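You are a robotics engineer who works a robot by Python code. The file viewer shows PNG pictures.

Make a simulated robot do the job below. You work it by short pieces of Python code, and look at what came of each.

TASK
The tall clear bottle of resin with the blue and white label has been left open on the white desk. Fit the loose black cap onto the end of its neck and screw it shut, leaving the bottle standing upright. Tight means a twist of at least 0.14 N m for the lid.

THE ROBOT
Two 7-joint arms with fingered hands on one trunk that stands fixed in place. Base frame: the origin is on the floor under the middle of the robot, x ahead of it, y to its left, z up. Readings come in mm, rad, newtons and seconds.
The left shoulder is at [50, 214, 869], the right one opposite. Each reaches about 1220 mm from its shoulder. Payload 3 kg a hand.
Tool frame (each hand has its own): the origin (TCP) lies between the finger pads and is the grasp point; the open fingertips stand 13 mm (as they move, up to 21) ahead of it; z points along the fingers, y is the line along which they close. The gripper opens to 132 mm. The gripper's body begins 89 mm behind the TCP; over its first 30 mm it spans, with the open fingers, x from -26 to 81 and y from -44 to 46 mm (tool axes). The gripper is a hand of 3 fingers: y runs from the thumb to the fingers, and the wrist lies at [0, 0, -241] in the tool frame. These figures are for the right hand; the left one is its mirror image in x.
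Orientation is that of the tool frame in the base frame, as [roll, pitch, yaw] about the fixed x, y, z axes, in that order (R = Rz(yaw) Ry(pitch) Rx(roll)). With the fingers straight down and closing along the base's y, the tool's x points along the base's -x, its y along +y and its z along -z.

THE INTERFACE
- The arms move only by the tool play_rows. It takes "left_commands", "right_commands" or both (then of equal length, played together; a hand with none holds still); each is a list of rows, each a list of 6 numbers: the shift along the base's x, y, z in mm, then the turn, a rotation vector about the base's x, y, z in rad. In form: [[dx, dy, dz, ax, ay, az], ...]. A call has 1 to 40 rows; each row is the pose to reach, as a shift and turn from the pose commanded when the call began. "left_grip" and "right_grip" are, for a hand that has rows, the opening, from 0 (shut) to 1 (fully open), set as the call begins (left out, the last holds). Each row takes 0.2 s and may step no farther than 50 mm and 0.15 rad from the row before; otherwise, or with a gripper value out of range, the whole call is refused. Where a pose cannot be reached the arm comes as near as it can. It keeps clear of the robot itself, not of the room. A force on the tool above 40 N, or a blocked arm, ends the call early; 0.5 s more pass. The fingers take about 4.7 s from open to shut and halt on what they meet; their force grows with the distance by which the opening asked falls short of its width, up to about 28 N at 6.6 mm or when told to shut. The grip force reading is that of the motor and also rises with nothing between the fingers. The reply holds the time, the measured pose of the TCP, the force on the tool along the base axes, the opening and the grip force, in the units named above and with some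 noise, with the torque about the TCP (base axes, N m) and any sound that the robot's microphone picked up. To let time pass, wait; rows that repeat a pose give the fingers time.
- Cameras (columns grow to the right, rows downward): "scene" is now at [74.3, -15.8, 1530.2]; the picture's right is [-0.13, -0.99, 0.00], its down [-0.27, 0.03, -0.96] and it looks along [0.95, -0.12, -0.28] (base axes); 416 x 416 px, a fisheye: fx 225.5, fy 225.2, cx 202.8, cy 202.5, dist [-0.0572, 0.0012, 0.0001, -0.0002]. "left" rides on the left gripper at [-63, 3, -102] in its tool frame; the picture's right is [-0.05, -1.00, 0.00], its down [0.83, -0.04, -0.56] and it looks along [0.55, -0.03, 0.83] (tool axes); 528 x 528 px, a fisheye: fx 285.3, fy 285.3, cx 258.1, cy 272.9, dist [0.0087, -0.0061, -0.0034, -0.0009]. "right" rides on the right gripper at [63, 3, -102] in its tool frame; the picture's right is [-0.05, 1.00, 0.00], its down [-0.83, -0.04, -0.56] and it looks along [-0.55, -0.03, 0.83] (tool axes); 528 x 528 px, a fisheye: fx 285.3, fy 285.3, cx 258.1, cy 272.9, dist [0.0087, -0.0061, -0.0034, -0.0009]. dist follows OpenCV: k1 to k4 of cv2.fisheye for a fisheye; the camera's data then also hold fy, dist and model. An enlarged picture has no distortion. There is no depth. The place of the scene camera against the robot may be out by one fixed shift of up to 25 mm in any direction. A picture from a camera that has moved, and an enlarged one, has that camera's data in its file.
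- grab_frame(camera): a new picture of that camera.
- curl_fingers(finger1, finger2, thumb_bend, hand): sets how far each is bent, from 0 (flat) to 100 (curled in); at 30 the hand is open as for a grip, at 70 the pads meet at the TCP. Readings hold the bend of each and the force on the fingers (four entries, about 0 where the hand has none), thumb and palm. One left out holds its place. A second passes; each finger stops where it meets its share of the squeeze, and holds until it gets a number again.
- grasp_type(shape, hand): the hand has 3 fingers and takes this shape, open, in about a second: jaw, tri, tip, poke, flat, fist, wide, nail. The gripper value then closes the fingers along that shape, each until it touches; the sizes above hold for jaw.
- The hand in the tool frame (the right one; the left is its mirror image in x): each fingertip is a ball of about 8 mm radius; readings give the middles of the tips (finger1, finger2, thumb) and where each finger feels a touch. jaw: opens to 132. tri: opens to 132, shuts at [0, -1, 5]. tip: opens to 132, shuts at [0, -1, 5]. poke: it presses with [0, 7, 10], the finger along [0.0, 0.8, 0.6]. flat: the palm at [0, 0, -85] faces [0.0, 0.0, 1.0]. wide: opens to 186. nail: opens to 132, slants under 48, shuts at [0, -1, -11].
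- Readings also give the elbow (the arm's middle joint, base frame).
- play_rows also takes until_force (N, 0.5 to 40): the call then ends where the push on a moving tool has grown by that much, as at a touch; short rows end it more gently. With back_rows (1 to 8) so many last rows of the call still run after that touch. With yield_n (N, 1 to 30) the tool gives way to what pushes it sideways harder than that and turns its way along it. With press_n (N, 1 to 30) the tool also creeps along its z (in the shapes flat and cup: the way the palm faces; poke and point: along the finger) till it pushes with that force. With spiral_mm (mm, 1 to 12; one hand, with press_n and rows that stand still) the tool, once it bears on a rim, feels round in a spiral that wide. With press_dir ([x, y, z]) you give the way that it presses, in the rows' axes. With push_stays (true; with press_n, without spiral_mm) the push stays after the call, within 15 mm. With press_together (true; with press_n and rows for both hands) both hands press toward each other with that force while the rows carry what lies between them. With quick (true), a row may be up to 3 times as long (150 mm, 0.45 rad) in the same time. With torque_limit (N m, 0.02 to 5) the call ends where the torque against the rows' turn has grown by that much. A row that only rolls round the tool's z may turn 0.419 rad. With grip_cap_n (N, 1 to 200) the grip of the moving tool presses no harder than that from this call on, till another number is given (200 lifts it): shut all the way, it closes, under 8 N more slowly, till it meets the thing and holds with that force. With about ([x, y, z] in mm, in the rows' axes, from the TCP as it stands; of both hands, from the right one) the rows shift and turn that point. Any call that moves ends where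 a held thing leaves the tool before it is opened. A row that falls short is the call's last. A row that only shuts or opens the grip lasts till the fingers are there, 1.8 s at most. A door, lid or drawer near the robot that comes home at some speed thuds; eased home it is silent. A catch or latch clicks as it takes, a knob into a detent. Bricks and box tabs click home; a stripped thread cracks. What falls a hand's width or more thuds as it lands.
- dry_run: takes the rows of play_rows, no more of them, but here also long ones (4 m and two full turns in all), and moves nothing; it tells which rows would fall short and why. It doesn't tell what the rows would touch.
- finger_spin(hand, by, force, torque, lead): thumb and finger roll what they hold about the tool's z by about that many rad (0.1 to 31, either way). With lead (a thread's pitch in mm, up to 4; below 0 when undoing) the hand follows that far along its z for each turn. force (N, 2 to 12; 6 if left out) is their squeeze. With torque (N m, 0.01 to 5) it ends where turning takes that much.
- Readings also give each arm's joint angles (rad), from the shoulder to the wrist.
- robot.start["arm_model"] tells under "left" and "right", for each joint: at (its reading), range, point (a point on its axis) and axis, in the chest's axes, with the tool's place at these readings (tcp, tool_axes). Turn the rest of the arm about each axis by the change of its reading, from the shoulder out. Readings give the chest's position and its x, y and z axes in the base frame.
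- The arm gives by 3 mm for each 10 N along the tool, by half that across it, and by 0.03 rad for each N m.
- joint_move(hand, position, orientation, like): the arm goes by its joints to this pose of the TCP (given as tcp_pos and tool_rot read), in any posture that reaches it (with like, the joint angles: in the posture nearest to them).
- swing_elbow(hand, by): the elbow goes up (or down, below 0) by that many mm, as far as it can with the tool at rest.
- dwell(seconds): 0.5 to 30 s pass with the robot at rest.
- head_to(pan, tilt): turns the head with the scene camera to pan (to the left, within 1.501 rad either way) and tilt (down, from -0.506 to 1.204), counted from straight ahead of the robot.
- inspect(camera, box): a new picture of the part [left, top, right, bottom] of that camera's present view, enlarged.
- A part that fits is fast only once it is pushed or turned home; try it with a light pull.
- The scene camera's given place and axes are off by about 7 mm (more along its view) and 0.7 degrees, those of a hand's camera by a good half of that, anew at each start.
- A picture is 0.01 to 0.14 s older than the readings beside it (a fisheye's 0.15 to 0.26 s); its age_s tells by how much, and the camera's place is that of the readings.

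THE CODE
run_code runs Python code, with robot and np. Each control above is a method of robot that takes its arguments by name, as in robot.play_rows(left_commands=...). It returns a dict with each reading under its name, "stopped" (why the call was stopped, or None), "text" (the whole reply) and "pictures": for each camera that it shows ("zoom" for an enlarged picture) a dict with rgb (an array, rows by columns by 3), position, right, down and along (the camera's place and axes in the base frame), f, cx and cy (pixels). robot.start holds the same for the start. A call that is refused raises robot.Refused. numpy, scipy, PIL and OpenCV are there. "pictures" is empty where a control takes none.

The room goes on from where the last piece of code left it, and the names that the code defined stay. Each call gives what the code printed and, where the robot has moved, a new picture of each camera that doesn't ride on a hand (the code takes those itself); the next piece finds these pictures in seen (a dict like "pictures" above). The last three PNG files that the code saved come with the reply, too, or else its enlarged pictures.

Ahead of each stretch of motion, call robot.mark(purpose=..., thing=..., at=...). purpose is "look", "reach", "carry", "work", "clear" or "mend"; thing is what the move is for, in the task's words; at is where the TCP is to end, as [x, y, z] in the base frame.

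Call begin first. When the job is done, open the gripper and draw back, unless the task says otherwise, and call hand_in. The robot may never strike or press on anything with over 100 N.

Request:
begin()

```text
The code runs in /workdir/runs/start0.
time_s: 0.0
left_tcp_pos: [606.2, 174.3, 1046.3]
left_tool_rot: [-3.14, 0.0, 3.025]
left_wrist_force: [-0.4, -0.1, -0.7]
left_wrist_torque: [-0.01, 0.03, -0.01]
left_grip_width: 132.0
left_grasp_force: 0.2
left_shape: jaw
left_bend: [30.0, 30.0, 30.0]
left_finger forces: [0.0, 0.0, 0.0, 0.1, 0.1, 0.1]
left_fingertips: [[-12.5, 73.7, 5.3], [11.7, 74.0, 5.1], [0.2, -74.9, 5.2]]
left_joint angles: [-0.084, 0.143, 0.01, 0.316, -0.019, 0.482, 1.531]
left_elbow: [369.6, 191.4, 1413.1]
right_tcp_pos: [537.3, -329.9, 1100.1]
right_tool_rot: [3.141, -0.001, 3.026]
right_wrist_force: [0.0, -0.5, -0.4]
right_wrist_torque: [-0.03, 0.01, 0.0]
right_grip_width: 132.2
right_grasp_force: 0.0
right_shape: jaw
right_bend: [30.0, 30.0, 30.0]
right_finger forces: [0.1, 0.0, 0.0, 0.0, 0.0, 0.0]
right_fingertips: [[12.3, 74.4, 4.7], [-11.3, 74.2, 4.9], [-0.6, -75.1, 4.6]]
right_joint angles: [0.038, 0.086, 0.14, 0.33, -0.272, 0.52, -1.562]
right_elbow: [293.4, -301.4, 1446.0]
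chest position: [0.7, 0.3, 953.9]
chest axes: [[1.0, 0.0, 0.0], [0.0, 1.0, 0.0], [0.0, 0.0, 1.0]]
head pan, tilt: [-0.126, 0.279]
at 0 s; pictures: scene
```

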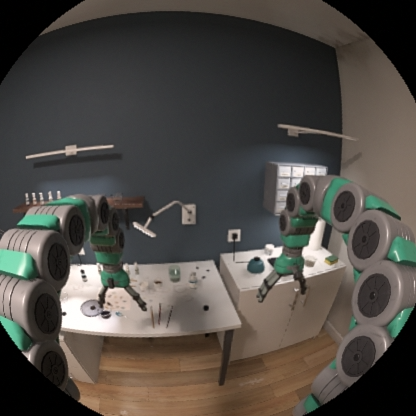

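```python
from PIL import Image
import json
print(robot.start.keys())
print(robot.start["arm_model"])
def save(p,name):
    Image.fromarray(np.asarray(p['rgb']).astype('uint8')).save(name)
z=robot.inspect(camera="scene",box=[120,230,250,360])
print(z['text'])
print({k:v for k,v in z['pictures']['zoom'].items() if k!='rgb'})
save(z['pictures']['zoom'],'z.png')
l=robot.grab_frame(camera="left"); save(l['pictures']['left'],'l.png')
r=robot.grab_frame(camera="right"); save(r['pictures']['right'],'r.png')
print({k:v for k,v in l['pictures']['left'].items() if k!='rgb'})
```

```text
dict_keys(['stopped', 'text', 'time_s', 'left_tcp_pos', 'left_tool_rot', 'left_wrist_force', 'left_wrist_torque', 'left_grip_width', 'left_grasp_force', 'left_shape', 'left_bend', 'left_finger forces', 'left_fingertips', 'left_joint angles', 'left_elbow', 'right_tcp_pos', 'right_tool_rot', 'right_wrist_force', 'right_wrist_torque', 'right_grip_width', 'right_grasp_force', 'right_shape', 'right_bend', 'right_finger forces', 'right_fingertips', 'right_joint angles', 'right_elbow', 'chest position', 'chest axes', 'head pan, tilt', 'pictures', 'arm_model'])
{'left': {'at': [-0.0829, 0.14382, 0.01012, 0.3159, -0.0185, 0.48241, 1.53153], 'range': [[-2.46091, 2.46091], [-0.41888, 0.64577], [-0.62832, 0.62832], [-0.29671, 0.64577], [-2.86234, 2.86234], [-0.68068, 0.68068], [-3.00197, 3.00197]], 'point': [[50.0, 213.8, -85.0], [82.2, 211.1, 147.6], [145.4, 206.6, 285.3], [368.8, 193.1, 460.9], [443.7, 187.4, 451.5], [605.5, 174.9, 333.1], [605.5, 174.9, 273.1]], 'axis': [[0.0, 0.0, 1.0], [0.2485, 2.9897, 0.0], [-1.8106, 0.1505, 0.836], [0.2978, 3.9882, -0.073], [-0.9894, 0.0761, 0.1238], [0.2302, 2.9912, 0.0004], [0.0003, -0.0002, 1.0]], 'slides': [False, False, False, False, False, False, False], 'tcp': [605.5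, 175.0, 91.8], 'tool_axes': [[-0.9933, 0.1159, 0.0003], [0.1159, 0.9933, 0.0001], [-0.0003, 0.0002, -1.0]]}, 'right': {'at': [0.0391, 0.08552, 0.1405, 0.32934, -0.2714, 0.51941, -1.56277], 'range': [[-2.46091, 2.46091], [-0.41888, 0.64577], [-0.62832, 0.62832], [-0.29671, 0.64577], [-2.86234, 2.86234], [-0.68068, 0.68068], [-3.00197, 3.00197]], 'point': [[50.0, -213.7, -85.0], [69.3, -214.5, 150.1], [107.1, -226.6, 296.0], [294.7, -303.0, 493.4], [370.0, -311.2, 492.5], [537.3, -329.5, 387.4], [537.3, -329.5, 327.4]], 'axis': [[0.0, 0.0, -1.0], [0.1174, 2.9977, 0.0], [1.9332, -0.0757, -0.5071], [0.4314, 3.8293, 1.0726], [0.994, -0.1084, -0.0126], [0.3253, 2.9823, 0.0003], [-0.0002, 0.0001, -1.0]], 'slides': [False, False, False, False, False, False, False], 'tcp': [537.3, -329.5, 146.1], 'tool_axes': [[-0.9932, 0.1165, 0.0002], [0.1165, 0.9932, 0.0001], [-0.0002, 0.0001, -1.0]]}}
2.23 times; it has an f, cx and cy of its own
{'position': array([  74.3,  -15.8, 1530.2]), 'right': array([-0.1259, -0.992 ,  0.    ]), 'down': array([-0.273 ,  0.0346, -0.9614]), 'along': array([ 0.9538, -0.121 , -0.2751]), 'f': 502.4, 'cx': 265.5, 'cy': -62.0, 'age_s': 0.213}
{'position': array([ 667.8,  171.3, 1148. ]), 'right': array([-6.480e-02, -9.979e-01,  8.000e-04]), 'down': array([-0.8295,  0.0543,  0.5557]), 'along': array([-0.5547,  0.0353, -0.8314]), 'f': 285.3, 'cx': 258.1, 'cy': 272.9, 'fy': 285.3, 'dist': array([ 0.0087, -0.0061, -0.0034, -0.0009]), 'model': 'fisheye', 'age_s': 0.231}
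at 0 s; pictures: z.png, l.png, r.png
```

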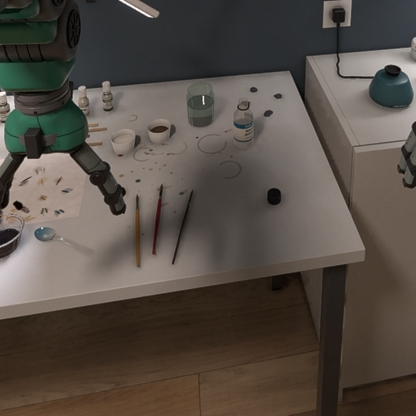

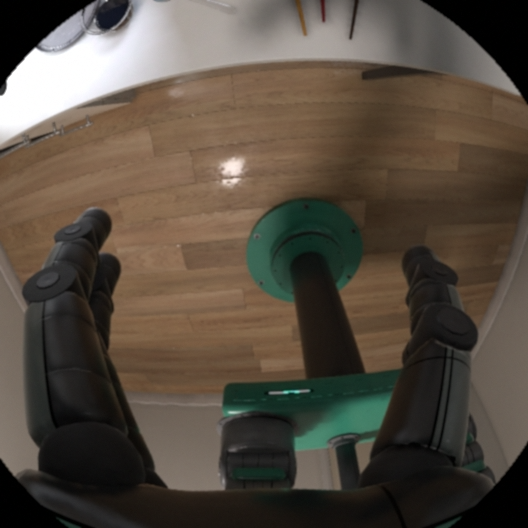

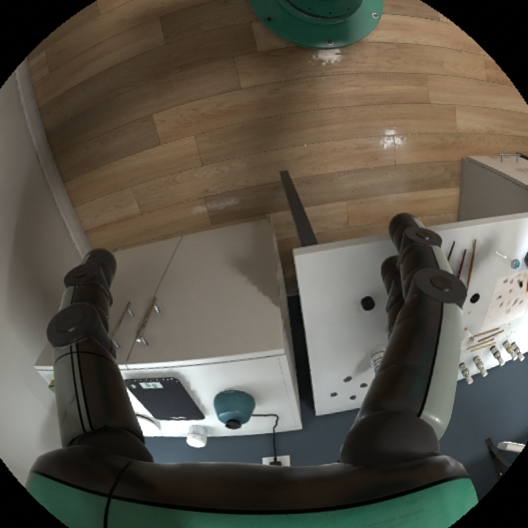

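```python
def info(p): return {k:v for k,v in p.items() if k!='rgb'}
def insp(cam,box,name):
    z=robot.inspect(camera=cam,box=box); p=z['pictures']['zoom']; save(p,name); print(z['text'],p['rgb'].shape,info(p)); return p
s1=insp('scene',[175,260,235,320],'s1.png')
r1=insp('right',[330,270,450,390],'r1.png')
r2=insp('right',[410,215,528,400],'r2.png')
```

```text
5.60 times; it has an f, cx and cy of its own (416, 416, 3) {'position': array([  74.3,  -15.8, 1530.2]), 'right': array([-0.1259, -0.992 ,  0.    ]), 'down': array([-0.273 ,  0.0346, -0.9614]), 'along': array([ 0.9538, -0.121 , -0.2751]), 'f': 1262.1, 'cx': 193.6, 'cy': -330.9, 'age_s': 0.213}
3.10 times; it has an f, cx and cy of its own (528, 528, 3) {'position': array([ 475.9, -319. , 1201.2]), 'right': array([ 1.682e-01,  9.857e-01, -2.000e-04]), 'down': array([ 0.8202, -0.1398,  0.5549]), 'along': array([ 0.5469, -0.0935, -0.832 ]), 'f': 883.1, 'cx': -227.3, 'cy': 38.5, 'age_s': 0.185}
1.77 times; it has an f, cx and cy of its own (528, 528, 3) {'position': array([ 475.9, -319. , 1201.2]), 'right': array([ 1.682e-01,  9.857e-01, -2.000e-04]), 'down': array([ 0.8202, -0.1398,  0.5549]), 'along': array([ 0.5469, -0.0935, -0.832 ]), 'f': 504.4, 'cx': -282.7, 'cy': 153.5, 'age_s': 0.185}
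at 0 s; pictures: s1.png, r1.png, r2.png
```

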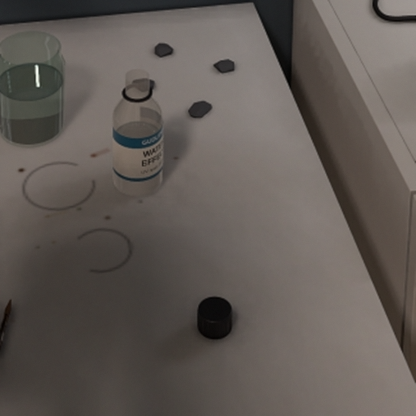

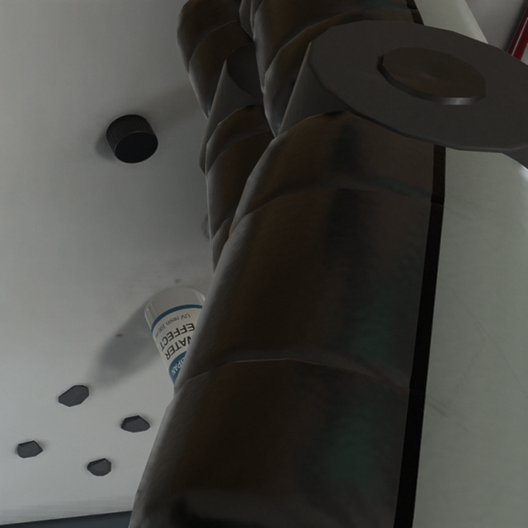

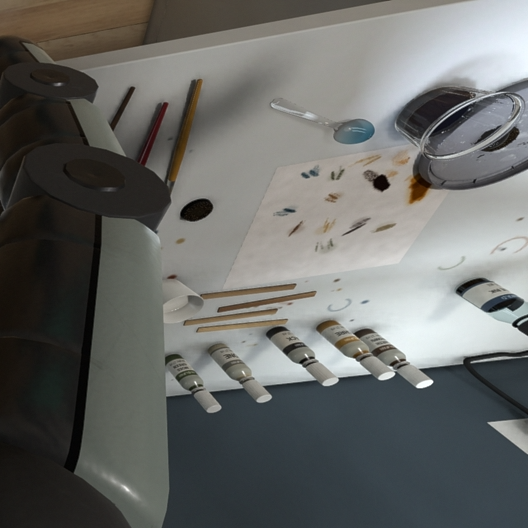

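```python
import cv2
def ray(p,u,v):
    if p.get('model')=='fisheye':
        K=np.array([[p['f'],0,p['cx']],[0,p['fy'],p['cy']],[0,0,1]])
        x,y=cv2.fisheye.undistortPoints(np.array([[[u,v]]],float),K,np.array(p['dist']))[0,0]
    else:
        x=(u-p['cx'])/p['f']; y=(v-p['cy'])/p['f']
    d=x*np.array(p['right'])+y*np.array(p['down'])+np.array(p['along'])
    return np.array(p['position'],float),d/np.linalg.norm(d)
def tri(*rs):
    A=np.zeros((3,3));b=np.zeros(3)
    for o,d in rs:
        M=np.eye(3)-np.outer(d,d);A+=M;b+=M@o
    x=np.linalg.solve(A,b)
    return x.round(1),[round(float(np.linalg.norm(np.cross(x-o,d))),1) for o,d in rs]
def onz(p,u,v,z):
    o,d=ray(p,u,v); return (o+d*(z-o[2])/d[2]).round(1)
def proj(p,X):
    X=np.atleast_2d(np.array(X,float))-p['position']
    c=np.stack([X@p['right'],X@p['down'],X@p['along']],1)
    if p.get('model')=='fisheye':
        r=np.hypot(c[:,0],c[:,1]);th=np.arctan2(r,c[:,2]);k=p['dist']
        td=th*(1+k[0]*th**2+k[1]*th**4+k[2]*th**6+k[3]*th**8)
        return np.stack([p['cx']+p['f']*td*c[:,0]/r,p['cy']+p['fy']*td*c[:,1]/r],1)
    return np.stack([p['cx']+p['f']*c[:,0]/c[:,2],p['cy']+p['f']*c[:,1]/c[:,2]],1)
print('cap top',tri(ray(s1,214.5,308),ray(r1,136,146)))
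print('spot',tri(ray(s1,200,109),ray(r1,74,394)))
print('spot',tri(ray(s1,224,65),ray(r1,29,448)))
print('spot',tri(ray(s1,163,48),ray(r1,99,466)))
zz=z['pictures']['zoom']; rr=r['pictures']['right']
print('corner',tri(ray(zz,365,250),ray(rr,293,249)))
print('corner back',tri(ray(zz,290,71),ray(rr,315,416)))
s2=insp('scene',[176,262,212,298],'s2.png')
s3=insp('scene',[188,290,224,326],'s3.png')
r3=insp('right',[345,280,391,326],'r3.png')
```

```text
cap top (array([ 911.1, -140.1,  741.7]), [3.6, 3.6])
spot (array([1226.8, -168.9,  711.3]), [0.6, 0.6])
spot (array([1316.3, -208.5,  704.3]), [1.7, 1.7])
spot (array([1349.4, -142.2,  710.4]), [1.5, 1.5])
corner (array([ 751.8, -290.6,  736.2]), [12.8, 12.8])
corner back (array([1464.9, -272.2,  696. ]), [6.6, 6.6])
6.88 times; it has an f, cx and cy of its own (416, 416, 3) {'position': array([  74.3,  -15.8, 1530.2]), 'right': array([-0.1259, -0.992 ,  0.    ]), 'down': array([-0.273 ,  0.0346, -0.9614]), 'along': array([ 0.9538, -0.121 , -0.2751]), 'f': 1551.8, 'cx': 273.5, 'cy': -359.5, 'age_s': 0.213}
6.88 times; it has an f, cx and cy of its own (416, 416, 3) {'position': array([  74.3,  -15.8, 1530.2]), 'right': array([-0.1259, -0.992 ,  0.    ]), 'down': array([-0.273 ,  0.0346, -0.9614]), 'along': array([ 0.9538, -0.121 , -0.2751]), 'f': 1551.8, 'cx': 182.7, 'cy': -599.2, 'age_s': 0.213}
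6.90 times; it has an f, cx and cy of its own (528, 528, 3) {'position': array([ 475.9, -319. , 1201.2]), 'right': array([ 1.682e-01,  9.857e-01, -2.000e-04]), 'down': array([ 0.8202, -0.1398,  0.5549]), 'along': array([ 0.5469, -0.0935, -0.832 ]), 'f': 1969.7, 'cx': -546.6, 'cy': 38.3, 'age_s': 0.185}
at 0 s; pictures: s2.png, s3.png, r3.png
```

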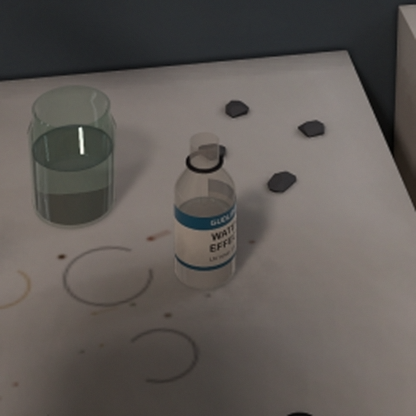

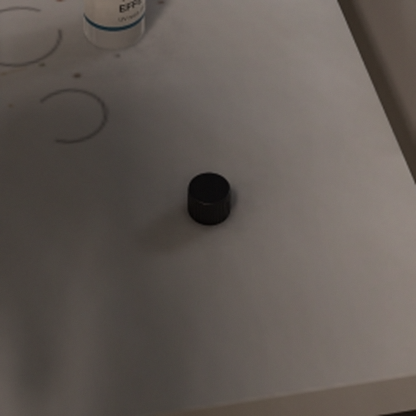

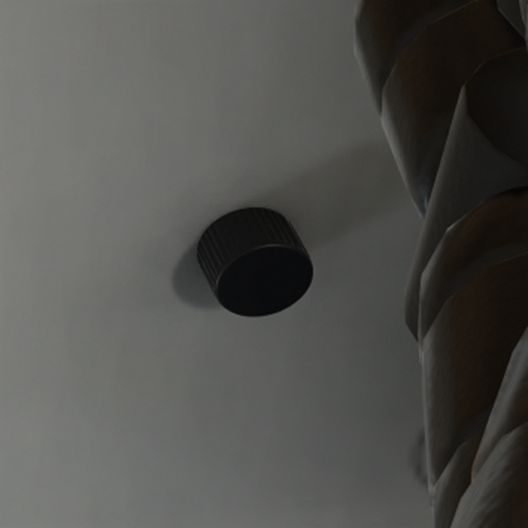

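```python
from scipy.spatial.transform import Rotation as Ro
def bright(p,name,g=0.5,crop=None,scale=1):
    a=np.asarray(p['rgb']).astype(float)/255
    im=Image.fromarray((a**g*255).astype('uint8'))
    if crop: im=im.crop(crop)
    if scale!=1: im=im.resize((int(im.width*scale),int(im.height*scale)),Image.BICUBIC)
    im.save(name)
bright(r3,'a.png',0.45,(160,170,350,360),3)
bright(s2,'b.png',0.7,(130,110,290,310),4)
print(tri(ray(s3,209,187),ray(r3,264.5,280.5)))
for zt in (705,715,725):
    print(zt,onz(s2,205,270,zt),onz(r1,176,305,zt))
print(robot.dry_run.__doc__)
cur=np.array(robot.start['right_tcp_pos'])
for tgt in ([911,-140,735],[1000,-100,870],[1050,-80,870],[1100,-80,870],[1130,-70,870],[1130,-70,900]):
    d=np.array(tgt)-cur
    o=robot.dry_run(right_commands=[[*d,0,0,0]])
    print(tgt,o['text'])
```

```text
(array([ 910.8, -140.3,  742.2]), [3.0, 3.0])
705 [1127.2  -94.2  705. ] [1126.3  -84.2  705. ]
715 [1114.4  -93.2  715. ] [1113.2  -89.   715. ]
725 [1101.7  -92.3  725. ] [1100.1  -93.7  725. ]
None
[911, -140, 735] right hand would fall short: row 1 (row 1: the arm can't take that pose from this posture; short by 78.0 mm and 0.0 rad; no clear posture reaches the last pose from here; it does with the tool turned by [0.157, -0.209, 0.0] rad about the base axes)
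right fingertips at the last pose, as now bent (base frame): [[908.0, -65.0, 730.0], [932.0, -67.0, 730.0], [902.0, -214.0, 731.0]]
[1000, -100, 870] right hand would fall short: row 1 (row 1: joint 6 at its end (1 is at the shoulder); short by 218.0 mm and 0.0 rad; no clear posture reaches the last pose from here)
right fingertips at the last pose, as now bent (base frame): [[997.0, -25.0, 865.0], [1021.0, -27.0, 865.0], [991.0, -174.0, 866.0]]
[1050, -80, 870] right hand would fall short: row 1 (row 1: joint 6 at its end (1 is at the shoulder); short by 282.0 mm and 0.0 rad; no clear posture reaches the last pose from here)
right fingertips at the last pose, as now bent (base frame): [[1047.0, -5.0, 865.0], [1071.0, -7.0, 865.0], [1041.0, -154.0, 866.0]]
[1100, -80, 870] right hand would fall short: row 1 (row 1: joint 6 at its end (1 is at the shoulder); short by 341.0 mm and 0.0 rad; no clear posture reaches the last pose from here)
right fingertips at the last pose, as now bent (base frame): [[1097.0, -5.0, 865.0], [1121.0, -7.0, 865.0], [1091.0, -154.0, 866.0]]
[1130, -70, 870] right hand would fall short: row 1 (row 1: joint 6 at its end (1 is at the shoulder); short by 376.0 mm and 0.0 rad; no clear posture reaches the last pose from here)
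right fingertips at the last pose, as now bent (base frame): [[1127.0, 5.0, 865.0], [1151.0, 3.0, 865.0], [1121.0, -144.0, 866.0]]
[1130, -70, 900] right hand would fall short: row 1 (row 1: joint 6 at its end (1 is at the shoulder); short by 380.0 mm and 0.0 rad; no clear posture reaches the last pose from here)
right fingertips at the last pose, as now bent (base frame): [[1127.0, 5.0, 895.0], [1151.0, 3.0, 895.0], [1121.0, -144.0, 896.0]]
at 0 s; pictures: scene, a.png, b.png
```

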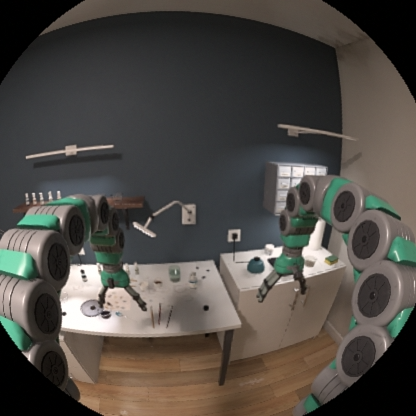

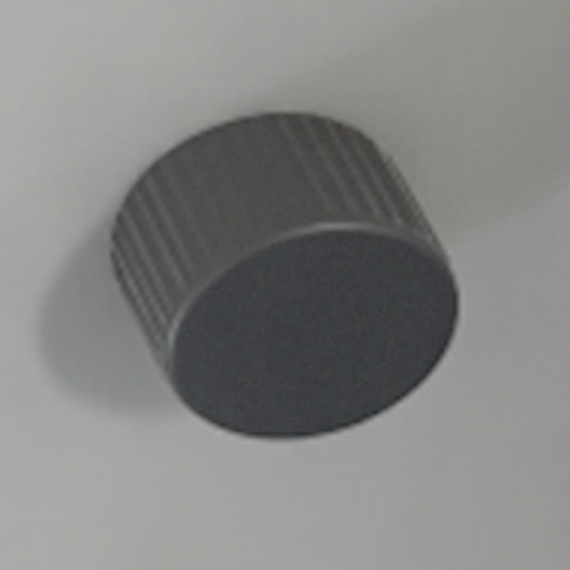

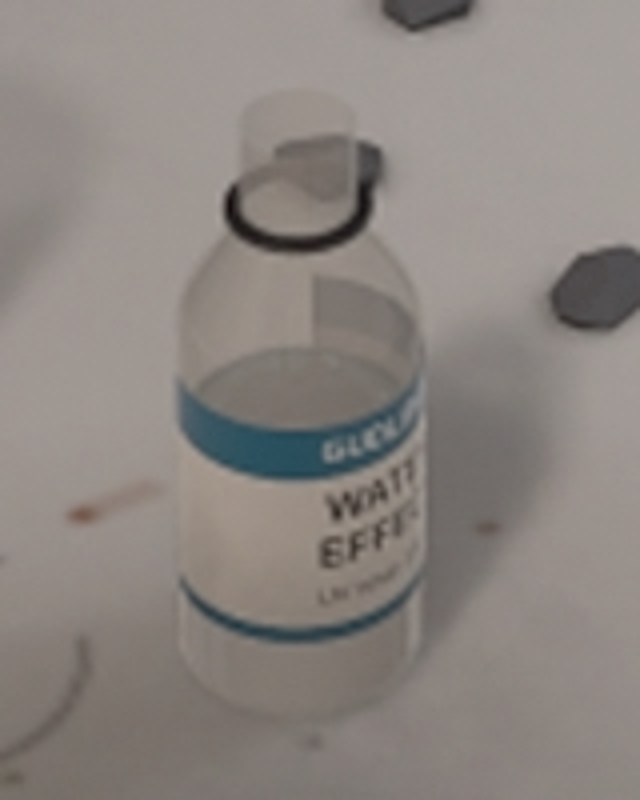

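```python
from scipy.optimize import least_squares, minimize
AM=robot.start['arm_model']
D=75.7
def rx(a): c,s=np.cos(a),np.sin(a); return np.array([[1,0,0],[0,c,-s],[0,s,c]])
def ry(a): c,s=np.cos(a),np.sin(a); return np.array([[c,0,s],[0,1,0],[-s,0,c]])
def rz(a): c,s=np.cos(a),np.sin(a); return np.array([[c,-s,0],[s,c,0],[0,0,1]])
TOOL={'left':np.eye(3),'right':np.eye(3)}
def fk(h,q,pts=False):
    s=1 if h=='left' else -1
    p=np.array([50.,s*213.75,954.2]); R=rz(s*q[0]); P=[p.copy()]
    for i in range(3):
        R=R@ry(q[1]); p=p+R[:,2]*D; P.append(p)
    for i in range(2):
        R=R@rx(-s*q[2]); p=p+R[:,2]*D; P.append(p)
    for i in range(4):
        R=R@ry(q[3]); p=p+R[:,2]*D; P.append(p)
    R=R@rz(-s*q[4]); p=p+R[:,2]*65.5; P.append(p)
    for i in range(3):
        R=R@ry(q[5]); p=p+R[:,2]*(D if i<2 else 60); P.append(p)
    R=R@rz(-s*q[6]); p=p+R[:,2]*181.3; P.append(p)
    R=R@TOOL[h]
    return (p,R,np.array(P)) if pts else (p,R)
for h in TOOL:
    p,R,P=fk(h,AM[h]['at'],True)
    T=np.array(AM[h]['tool_axes']).T
    TOOL[h]=np.round(R.T@T)
    print(h,p-[0,0,954],AM[h]['tcp'],(R.T@T).round(3)); print((P-[0,0,954]).round(1))
LO=np.array(AM['left']['range'])[:,0]; HI=np.array(AM['left']['range'])[:,1]
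def ik(h,p,R,q0=None,w=0.02):
    q0=np.array(AM[h]['at'] if q0 is None else q0,float); q0=np.clip(q0,LO+1e-4,HI-1e-4)
    def f(q):
        a,B=fk(h,q); return np.r_[a-p,300*Ro.from_matrix(B@R.T).as_rotvec(),w*(q-q0)*[1,3,2,4,1,3,1]]
    s=least_squares(f,q0,bounds=(LO,HI)); e=f(s.x)
    return s.x,np.linalg.norm(e[:3]),np.linalg.norm(e[3:6])/300
# planar reach as function of z and pitch (down from horizontal)
def reach(z,pitch):
    best=None
    for q2 in np.linspace(0,HI[1],130):
      q4=np.linspace(LO[3],HI[3],600); q6=(np.pi/2+pitch-3*q2-4*q4)/3
      A=[np.full_like(q4,a) for a in (q2,2*q2,3*q2,3*q2,3*q2)]+[3*q2+k*q4 for k in (1,2,3,4,4)]+[3*q2+4*q4+k*q6 for k in (1,2,3)]
      L=np.array([D]*9+[65.5,D,D,241.3])[:,None]; A=np.array(A)
      X=(L*np.sin(A)).sum(0); Z=954.2+(L*np.cos(A)).sum(0)
      ok=(abs(Z-z)<2)&(abs(q6)<HI[5])
      if ok.any():
        i=np.argmax(np.where(ok,X,-1e9))
        if best is None or X[i]>best[0]: best=(X[i],q2,q4[i],q6[i])
    return best
for z_ in (730,770,790,810,850,880):
    print(z_,[(pd,int(reach(z_,np.radians(pd))[0])) for pd in (0,10,15,20,30,45,60,65,70,75,80,90)])
```

```text
left [605.07722139 174.99186646  91.62147439] [605.5, 175.0, 91.8] [[-0. -1. -0.]
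 [ 1. -0. -0.]
 [ 0. -0.  1.]]
[[5.000e+01 2.138e+02 2.000e-01]
 [6.080e+01 2.129e+02 7.510e+01]
 [8.220e+01 2.111e+02 1.477e+02]
 [1.138e+02 2.085e+02 2.165e+02]
 [1.454e+02 2.066e+02 2.852e+02]
 [1.770e+02 2.055e+02 3.540e+02]
 [2.284e+02 2.027e+02 4.095e+02]
 [2.945e+02 1.984e+02 4.463e+02]
 [3.686e+02 1.932e+02 4.607e+02]
 [4.435e+02 1.874e+02 4.513e+02]
 [5.083e+02 1.824e+02 4.432e+02]
 [5.703e+02 1.777e+02 4.000e+02]
 [6.053e+02 1.750e+02 3.329e+02]
 [6.052e+02 1.750e+02 2.729e+02]
 [6.051e+02 1.750e+02 9.160e+01]]
right [ 537.13039589 -329.39454008  145.99760171] [537.3, -329.5, 146.1] [[-0. -1.  0.]
 [ 1. -0.  0.]
 [-0.  0.  1.]]
[[ 5.000e+01 -2.138e+02  2.000e-01]
 [ 5.650e+01 -2.140e+02  7.560e+01]
 [ 6.930e+01 -2.145e+02  1.502e+02]
 [ 8.850e+01 -2.153e+02  2.234e+02]
 [ 1.071e+02 -2.266e+02  2.959e+02]
 [ 1.247e+02 -2.483e+02  3.663e+02]
 [ 1.651e+02 -2.697e+02  4.266e+02]
 [ 2.238e+02 -2.887e+02  4.705e+02]
 [ 2.946e+02 -3.030e+02  4.932e+02]
 [ 3.698e+02 -3.112e+02  4.922e+02]
 [ 4.349e+02 -3.183e+02  4.914e+02]
 [ 4.998e+02 -3.254e+02  4.530e+02]
 [ 5.371e+02 -3.294e+02  3.873e+02]
 [ 5.371e+02 -3.294e+02  3.273e+02]
 [ 5.371e+02 -3.294e+02  1.460e+02]]
730 [(0, 1036), (10, 1054), (15, 1057), (20, 1057), (30, 1046), (45, 1009), (60, 954), (65, 933), (70, 910), (75, 886), (80, 862), (90, 811)]
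770 [(0, 1055), (10, 1067), (15, 1068), (20, 1065), (30, 1052), (45, 1012), (60, 955), (65, 933), (70, 909), (75, 885), (80, 860), (90, 809)]
790 [(0, 1063), (10, 1072), (15, 1072), (20, 1069), (30, 1054), (45, 1013), (60, 954), (65, 932), (70, 908), (75, 884), (80, 859), (90, 808)]
810 [(0, 1069), (10, 1076), (15, 1075), (20, 1072), (30, 1056), (45, 1013), (60, 953), (65, 931), (70, 907), (75, 882), (80, 857), (90, 805)]
850 [(0, 1079), (10, 1083), (15, 1081), (20, 1076), (30, 1057), (45, 1012), (60, 950), (65, 926), (70, 902), (75, 877), (80, 851), (90, 799)]
880 [(0, 1084), (10, 1086), (15, 1083), (20, 1077), (30, 1057), (45, 1010), (60, 946), (65, 922), (70, 897), (75, 872), (80, 846), (90, 793)]
at 0 s; pictures: none, as the robot has not moved
```

```python
ll=l['pictures']['left']
l1=insp('left',[270,0,390,120],'l1.png')
s4=insp('scene',[135,285,195,345],'s4.png')
s5=insp('scene',[90,250,250,410],'s5.png')
def topview(p,z,x0=700,x1=1500,y0=-350,y1=450,s=1):
    xs=np.arange(x1,x0,-1/s); ys=np.arange(y1,y0,-1/s)
    Y,X=np.meshgrid(ys,xs); uv=proj(p,np.stack([X.ravel(),Y.ravel(),np.full(X.size,z)],1)).astype('float32')
    im=cv2.remap(np.asarray(p['rgb']).astype('uint8'),uv[:,0].reshape(X.shape),uv[:,1].reshape(X.shape),cv2.INTER_LINEAR)
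    for x in range((x0//100+1)*100,x1,100):
        cv2.line(im,(0,int((x1-x)*s)),(im.shape[1],int((x1-x)*s)),(255,255,0),1); cv2.putText(im,str(x),(2,int((x1-x)*s)-2),0,0.4,(255,255,0))
    for y in range((y0//100+1)*100,y1,100):
        cv2.line(im,(int((y1-y)*s),0),(int((y1-y)*s),im.shape[0]),(255,255,0),1); cv2.putText(im,str(y),(int((y1-y)*s)+2,12),0,0.4,(255,255,0))
    return im
Image.fromarray(topview(s5,718)).save('t.png')
```

```text
1.78 times; it has an f, cx and cy of its own (528, 528, 3) {'position': array([ 667.8,  171.3, 1148. ]), 'right': array([-6.480e-02, -9.979e-01,  8.000e-04]), 'down': array([-0.8295,  0.0543,  0.5557]), 'along': array([-0.5547,  0.0353, -0.8314]), 'f': 507.0, 'cx': 51.7, 'cy': 828.4, 'age_s': 0.231}
4.52 times; it has an f, cx and cy of its own (416, 416, 3) {'position': array([  74.3,  -15.8, 1530.2]), 'right': array([-0.1259, -0.992 ,  0.    ]), 'down': array([-0.273 ,  0.0346, -0.9614]), 'along': array([ 0.9538, -0.121 , -0.2751]), 'f': 1019.1, 'cx': 418.9, 'cy': -394.5, 'age_s': 0.213}
0.74 times; it has an f, cx and cy of its own (416, 416, 3) {'position': array([  74.3,  -15.8, 1530.2]), 'right': array([-0.1259, -0.992 ,  0.    ]), 'down': array([-0.273 ,  0.0346, -0.9614]), 'along': array([ 0.9538, -0.121 , -0.2751]), 'f': 167.1, 'cx': 358.0, 'cy': 57.6, 'age_s': 0.213}
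at 0 s; pictures: s4.png, s5.png, t.png
```

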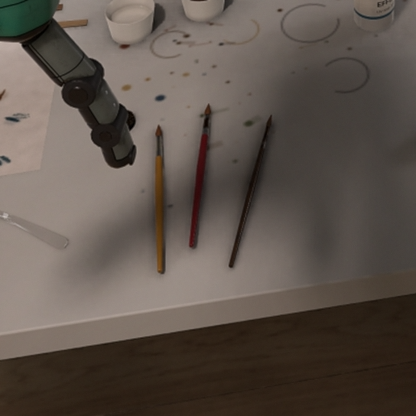

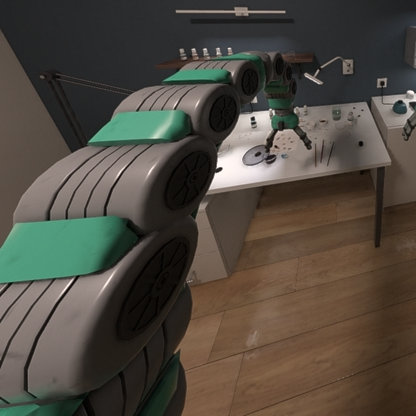

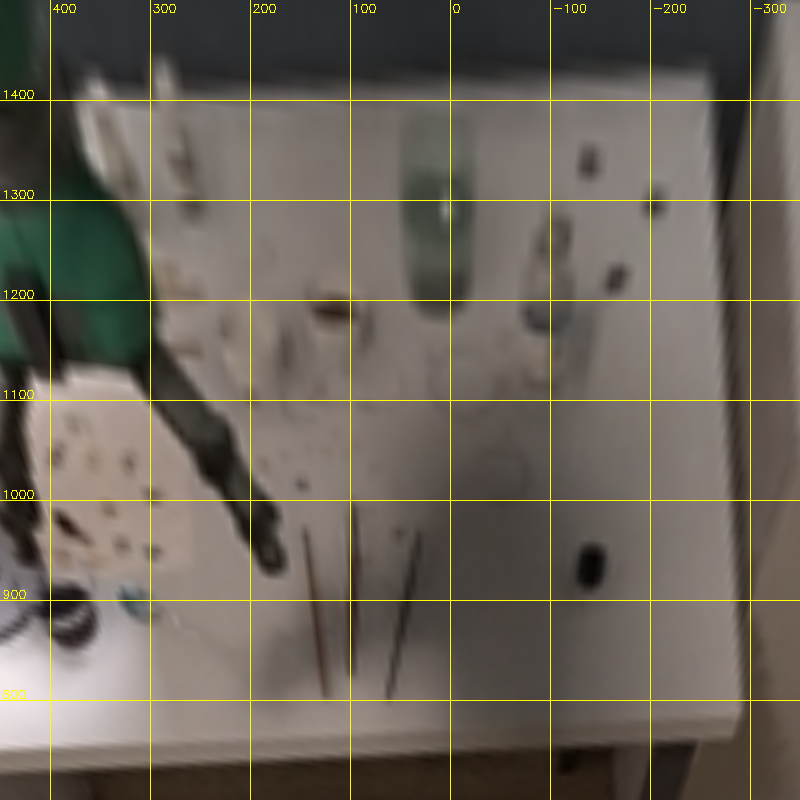

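```python
l1=insp('left',[285,0,365,80],'l1.png')
r4=insp('right',[430,220,500,290],'r4.png')
r5=insp('right',[280,340,400,460],'r5.png')
```

```text
2.47 times; it has an f, cx and cy of its own (528, 528, 3) {'position': array([ 667.8,  171.3, 1148. ]), 'right': array([-6.480e-02, -9.979e-01,  8.000e-04]), 'down': array([-0.8295,  0.0543,  0.5557]), 'along': array([-0.5547,  0.0353, -0.8314]), 'f': 705.2, 'cx': 10.0, 'cy': 1093.9, 'age_s': 0.231}
3.99 times; it has an f, cx and cy of its own (528, 528, 3) {'position': array([ 475.9, -319. , 1201.2]), 'right': array([ 1.682e-01,  9.857e-01, -2.000e-04]), 'down': array([ 0.8202, -0.1398,  0.5549]), 'along': array([ 0.5469, -0.0935, -0.832 ]), 'f': 1139.3, 'cx': -782.9, 'cy': 361.6, 'age_s': 0.185}
3.00 times; it has an f, cx and cy of its own (528, 528, 3) {'position': array([ 475.9, -319. , 1201.2]), 'right': array([ 1.682e-01,  9.857e-01, -2.000e-04]), 'down': array([ 0.8202, -0.1398,  0.5549]), 'along': array([ 0.5469, -0.0935, -0.832 ]), 'f': 856.4, 'cx': -47.9, 'cy': -205.7, 'age_s': 0.185}
at 0 s; pictures: l1.png, r4.png, r5.png
```

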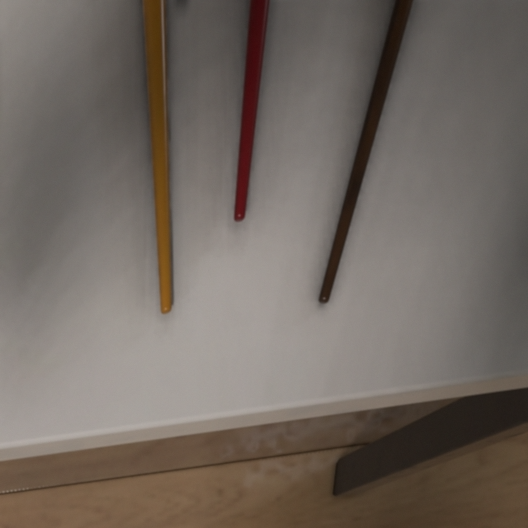

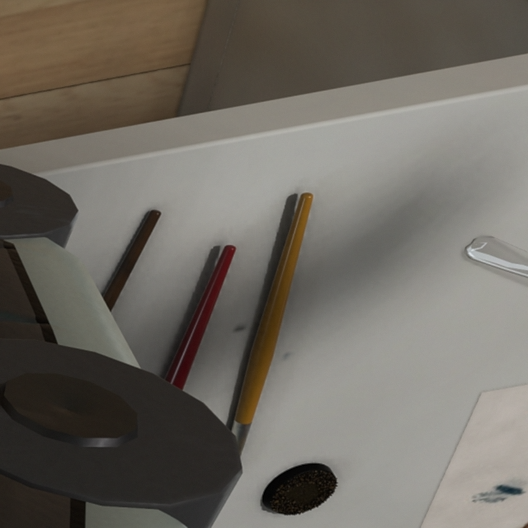

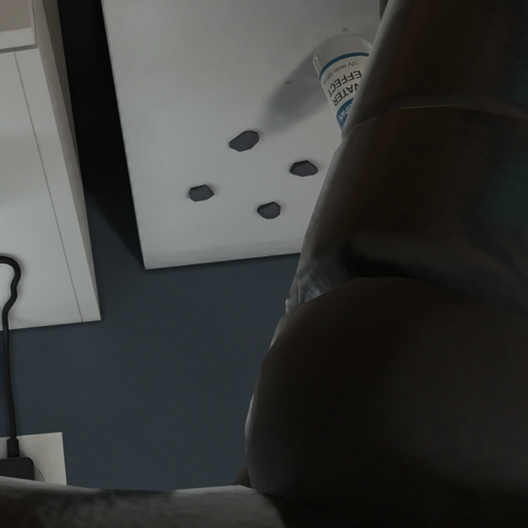

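```python
def adj(p,e):
    q=dict(p); Rr=Ro.from_rotvec(e[3:]).as_matrix()
    q['position']=np.array(p['position'])+e[:3]
    for k in ('right','down','along'): q[k]=Rr@np.array(p[k])
    return q
# (height over desk, [(cam,pic,u,v)])
PT=[(3,[(0,s4,161.5,272),(1,l1,166.5,311),(2,r4,307,195)]),
    (3,[(0,s4,193,247),(1,l1,240,218),(2,r4,230,247)]),
    (3,[(0,s4,232,266.5),(1,l1,324,301),(2,r4,155,212)]),
    (2,[(0,s2,282,181),(2,r1,74,394)]),
    (2,[(0,s2,312,128),(2,r1,29,449)]),
    (2,[(0,s2,236,107.5),(2,r1,99,467)]),
    (0,[(0,s2,348,51),(2,r5,145,268)]),
    (0,[(0,s2,252,241.5),(2,r1,119.5,335)]),
    (0,[(0,s2,208.3,295.3),(2,r1,178,281)]),
    (24,[(0,s3,209,187),(2,r3,264.5,280.5)]),
    (0,[(0,zz,365,250),(2,rr,294,253)]),
    ]
def f(x):
    E=x[:18].reshape(3,6); zt=x[18]; XY=x[19:].reshape(-1,2); r_=[]
    for (h,obs),xy in zip(PT,XY):
        for c,p,u,v in obs: r_+=list((proj(adj(p,E[c]),[*xy,zt+h])[0]-[u,v])/1.2)
    sig=np.array([[13]*3+[.009]*3,[3]*3+[.005]*3,[3]*3+[.005]*3])
    return np.r_[r_,(E/sig).ravel()]
x0=np.r_[np.zeros(18),718,np.array([onz(o[0][1],*o[0][2:],718)[:2] for h,o in PT]).ravel()]
s=least_squares(f,x0,x_scale='jac'); E0=s.x[:18].reshape(3,6); ZT=s.x[18]
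np.set_printoptions(suppress=True,precision=3,linewidth=150)
C=np.linalg.inv(s.jac.T@s.jac)
print(E0,ZT,np.sqrt(C[18,18]),s.x[19:].reshape(-1,2),s.fun.round(1))
S2=adj(s2,E0[0])
b=onz(S2,205,272,ZT); print('bottle',b, onz(adj(r1,E0[2]),176,305,ZT))
o,d=ray(S2,204.5,140); t=(b[0]-o[0])/d[0]; print('top',o+t*d-[0,0,ZT], 'scale',t*(d@S2['along'])/S2['f'])
o,d=ray(S2,204.5,162); t=(b[0]-o[0])/d[0]; print('ring',o+t*d-[0,0,ZT])
o,d=ray(S2,205,190); t=(b[0]-o[0])/d[0]; print('shoulder',o+t*d-[0,0,ZT], 62*t*(d@S2['along'])/S2['f'])
print(np.hypot(b[0]-50,b[1]+214))
```

```text
[[-17.882 -10.644  19.754   0.002   0.004  -0.009]
 [ -0.521  -0.498   0.352  -0.001   0.001   0.   ]
 [  1.473   1.064  -1.404  -0.007  -0.001   0.001]] 749.4682150987735 5.19847629667647 [[ 763.242  102.972]
 [ 785.087   77.989]
 [ 761.751   42.227]
 [1166.496 -183.244]
 [1240.108 -220.674]
 [1280.    -158.115]
 [1366.649 -276.21 ]
 [1096.211 -149.086]
 [1039.004 -108.96 ]
 [ 877.041 -155.676]
 [ 743.123 -300.347]] [-0.6  0.4  0.4 -0.5  0.  -0.7 -0.6 -0.1 -1.2  0.4 -1.6  0.3  0.2 -0.8  0.9  0.2  1.1  0.1 -0.2  0.8 -0.2  0.8 -0.  -0.1 -0.  -0.1  0.6  0.4  0.6
  0.5 -0.  -0.9 -0.1 -1.  -0.5  0.3 -0.5  0.1 -0.5  0.2 -0.5  0.   1.6 -0.5  0.7 -0.  -0.4  0.7 -0.4  0.6 -1.4 -0.8  1.5  0.2  0.5 -1.  -0.2 -0.2
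  0.1 -0.2  0.2  0.   0.5  0.4 -0.5 -1.3 -0.1  0.2]
bottle [1065.8 -109.4  749.5] [1066.6 -107.8  749.5]
top [1065.8   -110.561  116.675] scale 0.7490071277397325
ring [1065.8   -110.307   97.679]
shoulder [1065.8   -110.359   73.213] 46.922415851733476
1021.1712882763596
at 0 s; pictures: none, as the robot has not moved
```

```python
st=robot.start
def pose(o,h): return np.array(o[h+'_tcp_pos'],float),Ro.from_euler('xyz',o[h+'_tool_rot']).as_matrix()
def tips(o,h):
    p,R=pose(o,h); return p+np.array(o[h+'_fingertips'])@R.T
def draw(p,name,balls=(),curves=(),g=0.6,scale=1,crop=None):
    a=((np.asarray(p['rgb']).astype(float)/255)**g*255).astype('uint8')
    a=cv2.resize(a,None,fx=scale,fy=scale,interpolation=cv2.INTER_CUBIC)
    cs=list(curves)
    for X,rad in balls:
        d=X-p['position']; d/=np.linalg.norm(d); cs.append(circ(X,rad,d))
    for c in cs:
        uv=(proj(p,c)+.5)*scale-.5
        for u,v in uv:
            if abs(u)<1e4 and abs(v)<1e4: cv2.circle(a,(int(round(u)),int(round(v))),1 if scale>1 else 0,(255,255,0),-1)
    if crop: a=a[int(crop[1]*scale):int(crop[3]*scale),int(crop[0]*scale):int(crop[2]*scale)]
    Image.fromarray(a).save(name)
def circ(c,r,n=(0,0,1),k=36):
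    n=np.array(n,float);n/=np.linalg.norm(n);a=np.cross(n,[0.3,0.9,0.1]);a/=np.linalg.norm(a);b=np.cross(n,a)
    t=np.linspace(0,2*np.pi,k,endpoint=False)[:,None]; return np.array(c)+r*(np.cos(t)*a+np.sin(t)*b)
s6=insp('scene',[95,280,155,330],'s6.png')
s7=insp('scene',[252,270,312,320],'s7.png')
draw(adj(s6,E0[0]),'s6.png',[(t,8) for t in tips(st,'left')],scale=2)
draw(adj(s7,E0[0]),'s7.png',[(t,8) for t in tips(st,'right')],scale=2)
draw(adj(ll,E0[1]),'l.png',[(t,8) for t in tips(st,'left')],[circ([0,0,10],r_) for r_ in (250,)],scale=2)
```

```text
4.68 times; it has an f, cx and cy of its own (416, 416, 3) {'position': array([  74.3,  -15.8, 1530.2]), 'right': array([-0.126, -0.992,  0.   ]), 'down': array([-0.273,  0.035, -0.961]), 'along': array([ 0.954, -0.121, -0.275]), 'f': 1055.4, 'cx': 655.0, 'cy': -374.4, 'age_s': 0.213}
4.81 times; it has an f, cx and cy of its own (416, 416, 3) {'position': array([  74.3,  -15.8, 1530.2]), 'right': array([-0.126, -0.992,  0.   ]), 'down': array([-0.273,  0.035, -0.961]), 'along': array([ 0.954, -0.121, -0.275]), 'f': 1085.6, 'cx': -250.9, 'cy': -323.3, 'age_s': 0.213}
at 0 s; pictures: s6.png, s7.png, l.png
```

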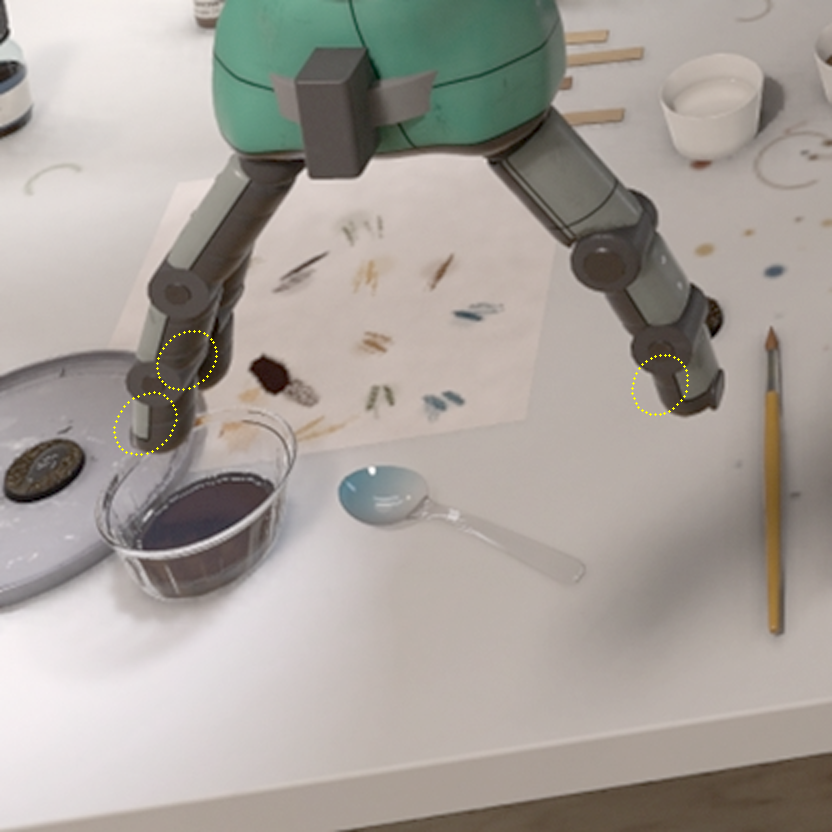

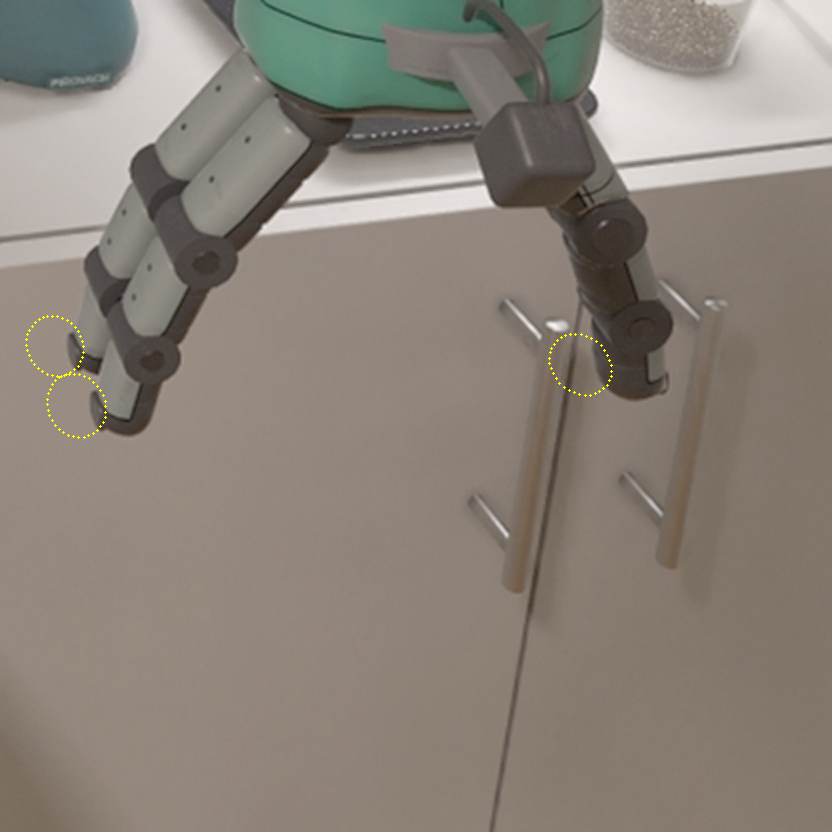

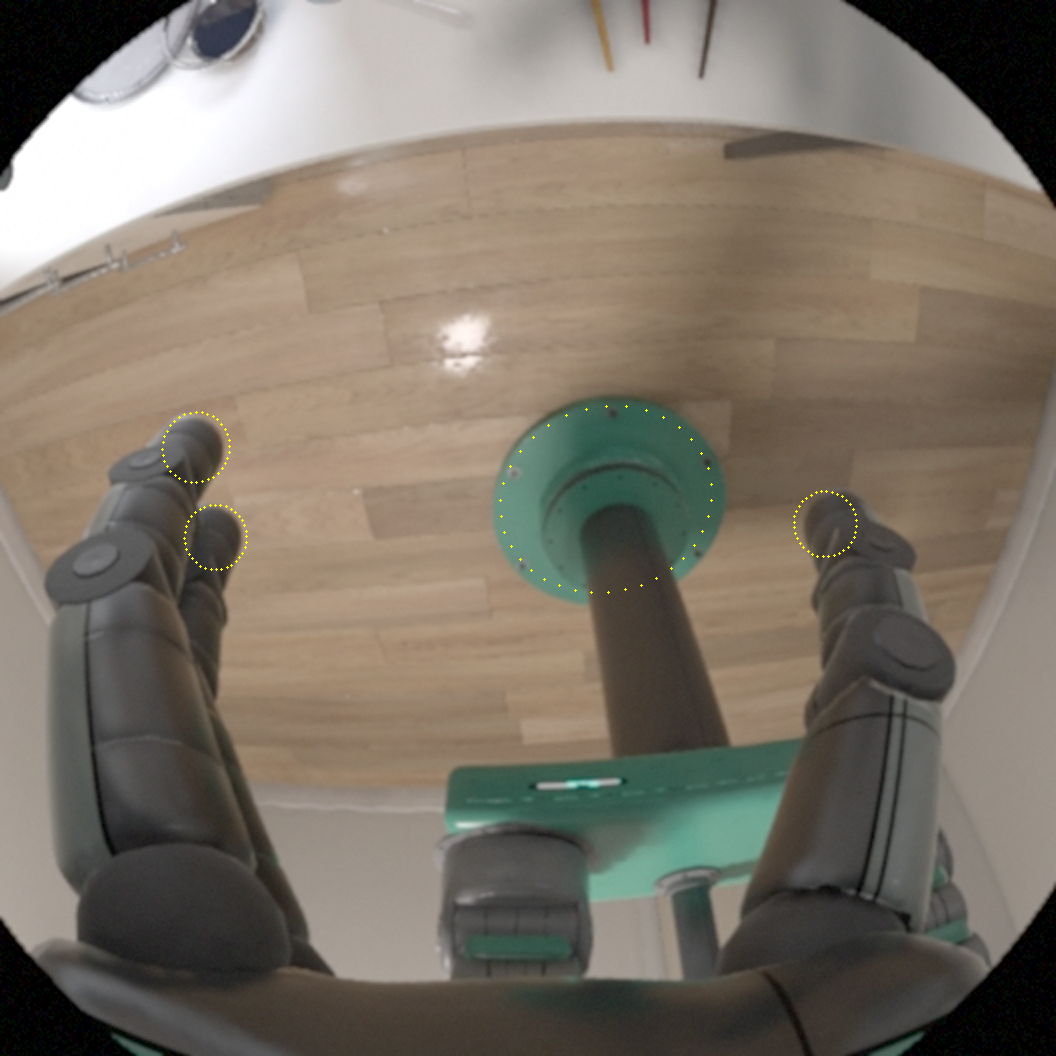

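```python
l2=insp('left',[235,180,375,320],'l2.png')
r6=insp('right',[245,0,390,145],'r6.png')
l3=insp('left',[150,0,250,100],'l3.png')
```

```text
3.46 times; it has an f, cx and cy of its own (528, 528, 3) {'position': array([ 667.8,  171.3, 1148. ]), 'right': array([-0.065, -0.998,  0.001]), 'down': array([-0.83 ,  0.054,  0.556]), 'along': array([-0.555,  0.035, -0.831]), 'f': 987.4, 'cx': 82.8, 'cy': 353.5, 'age_s': 0.231}
1.60 times; it has an f, cx and cy of its own (528, 528, 3) {'position': array([ 475.9, -319. , 1201.2]), 'right': array([ 0.168,  0.986, -0.   ]), 'down': array([ 0.82 , -0.14 ,  0.555]), 'along': array([ 0.547, -0.093, -0.832]), 'f': 457.7, 'cx': 98.6, 'cy': 747.8, 'age_s': 0.185}
2.14 times; it has an f, cx and cy of its own (528, 528, 3) {'position': array([ 667.8,  171.3, 1148. ]), 'right': array([-0.065, -0.998,  0.001]), 'down': array([-0.83 ,  0.054,  0.556]), 'along': array([-0.555,  0.035, -0.831]), 'f': 611.6, 'cx': 461.9, 'cy': 950.7, 'age_s': 0.231}
at 0 s; pictures: l2.png, r6.png, l3.png
```

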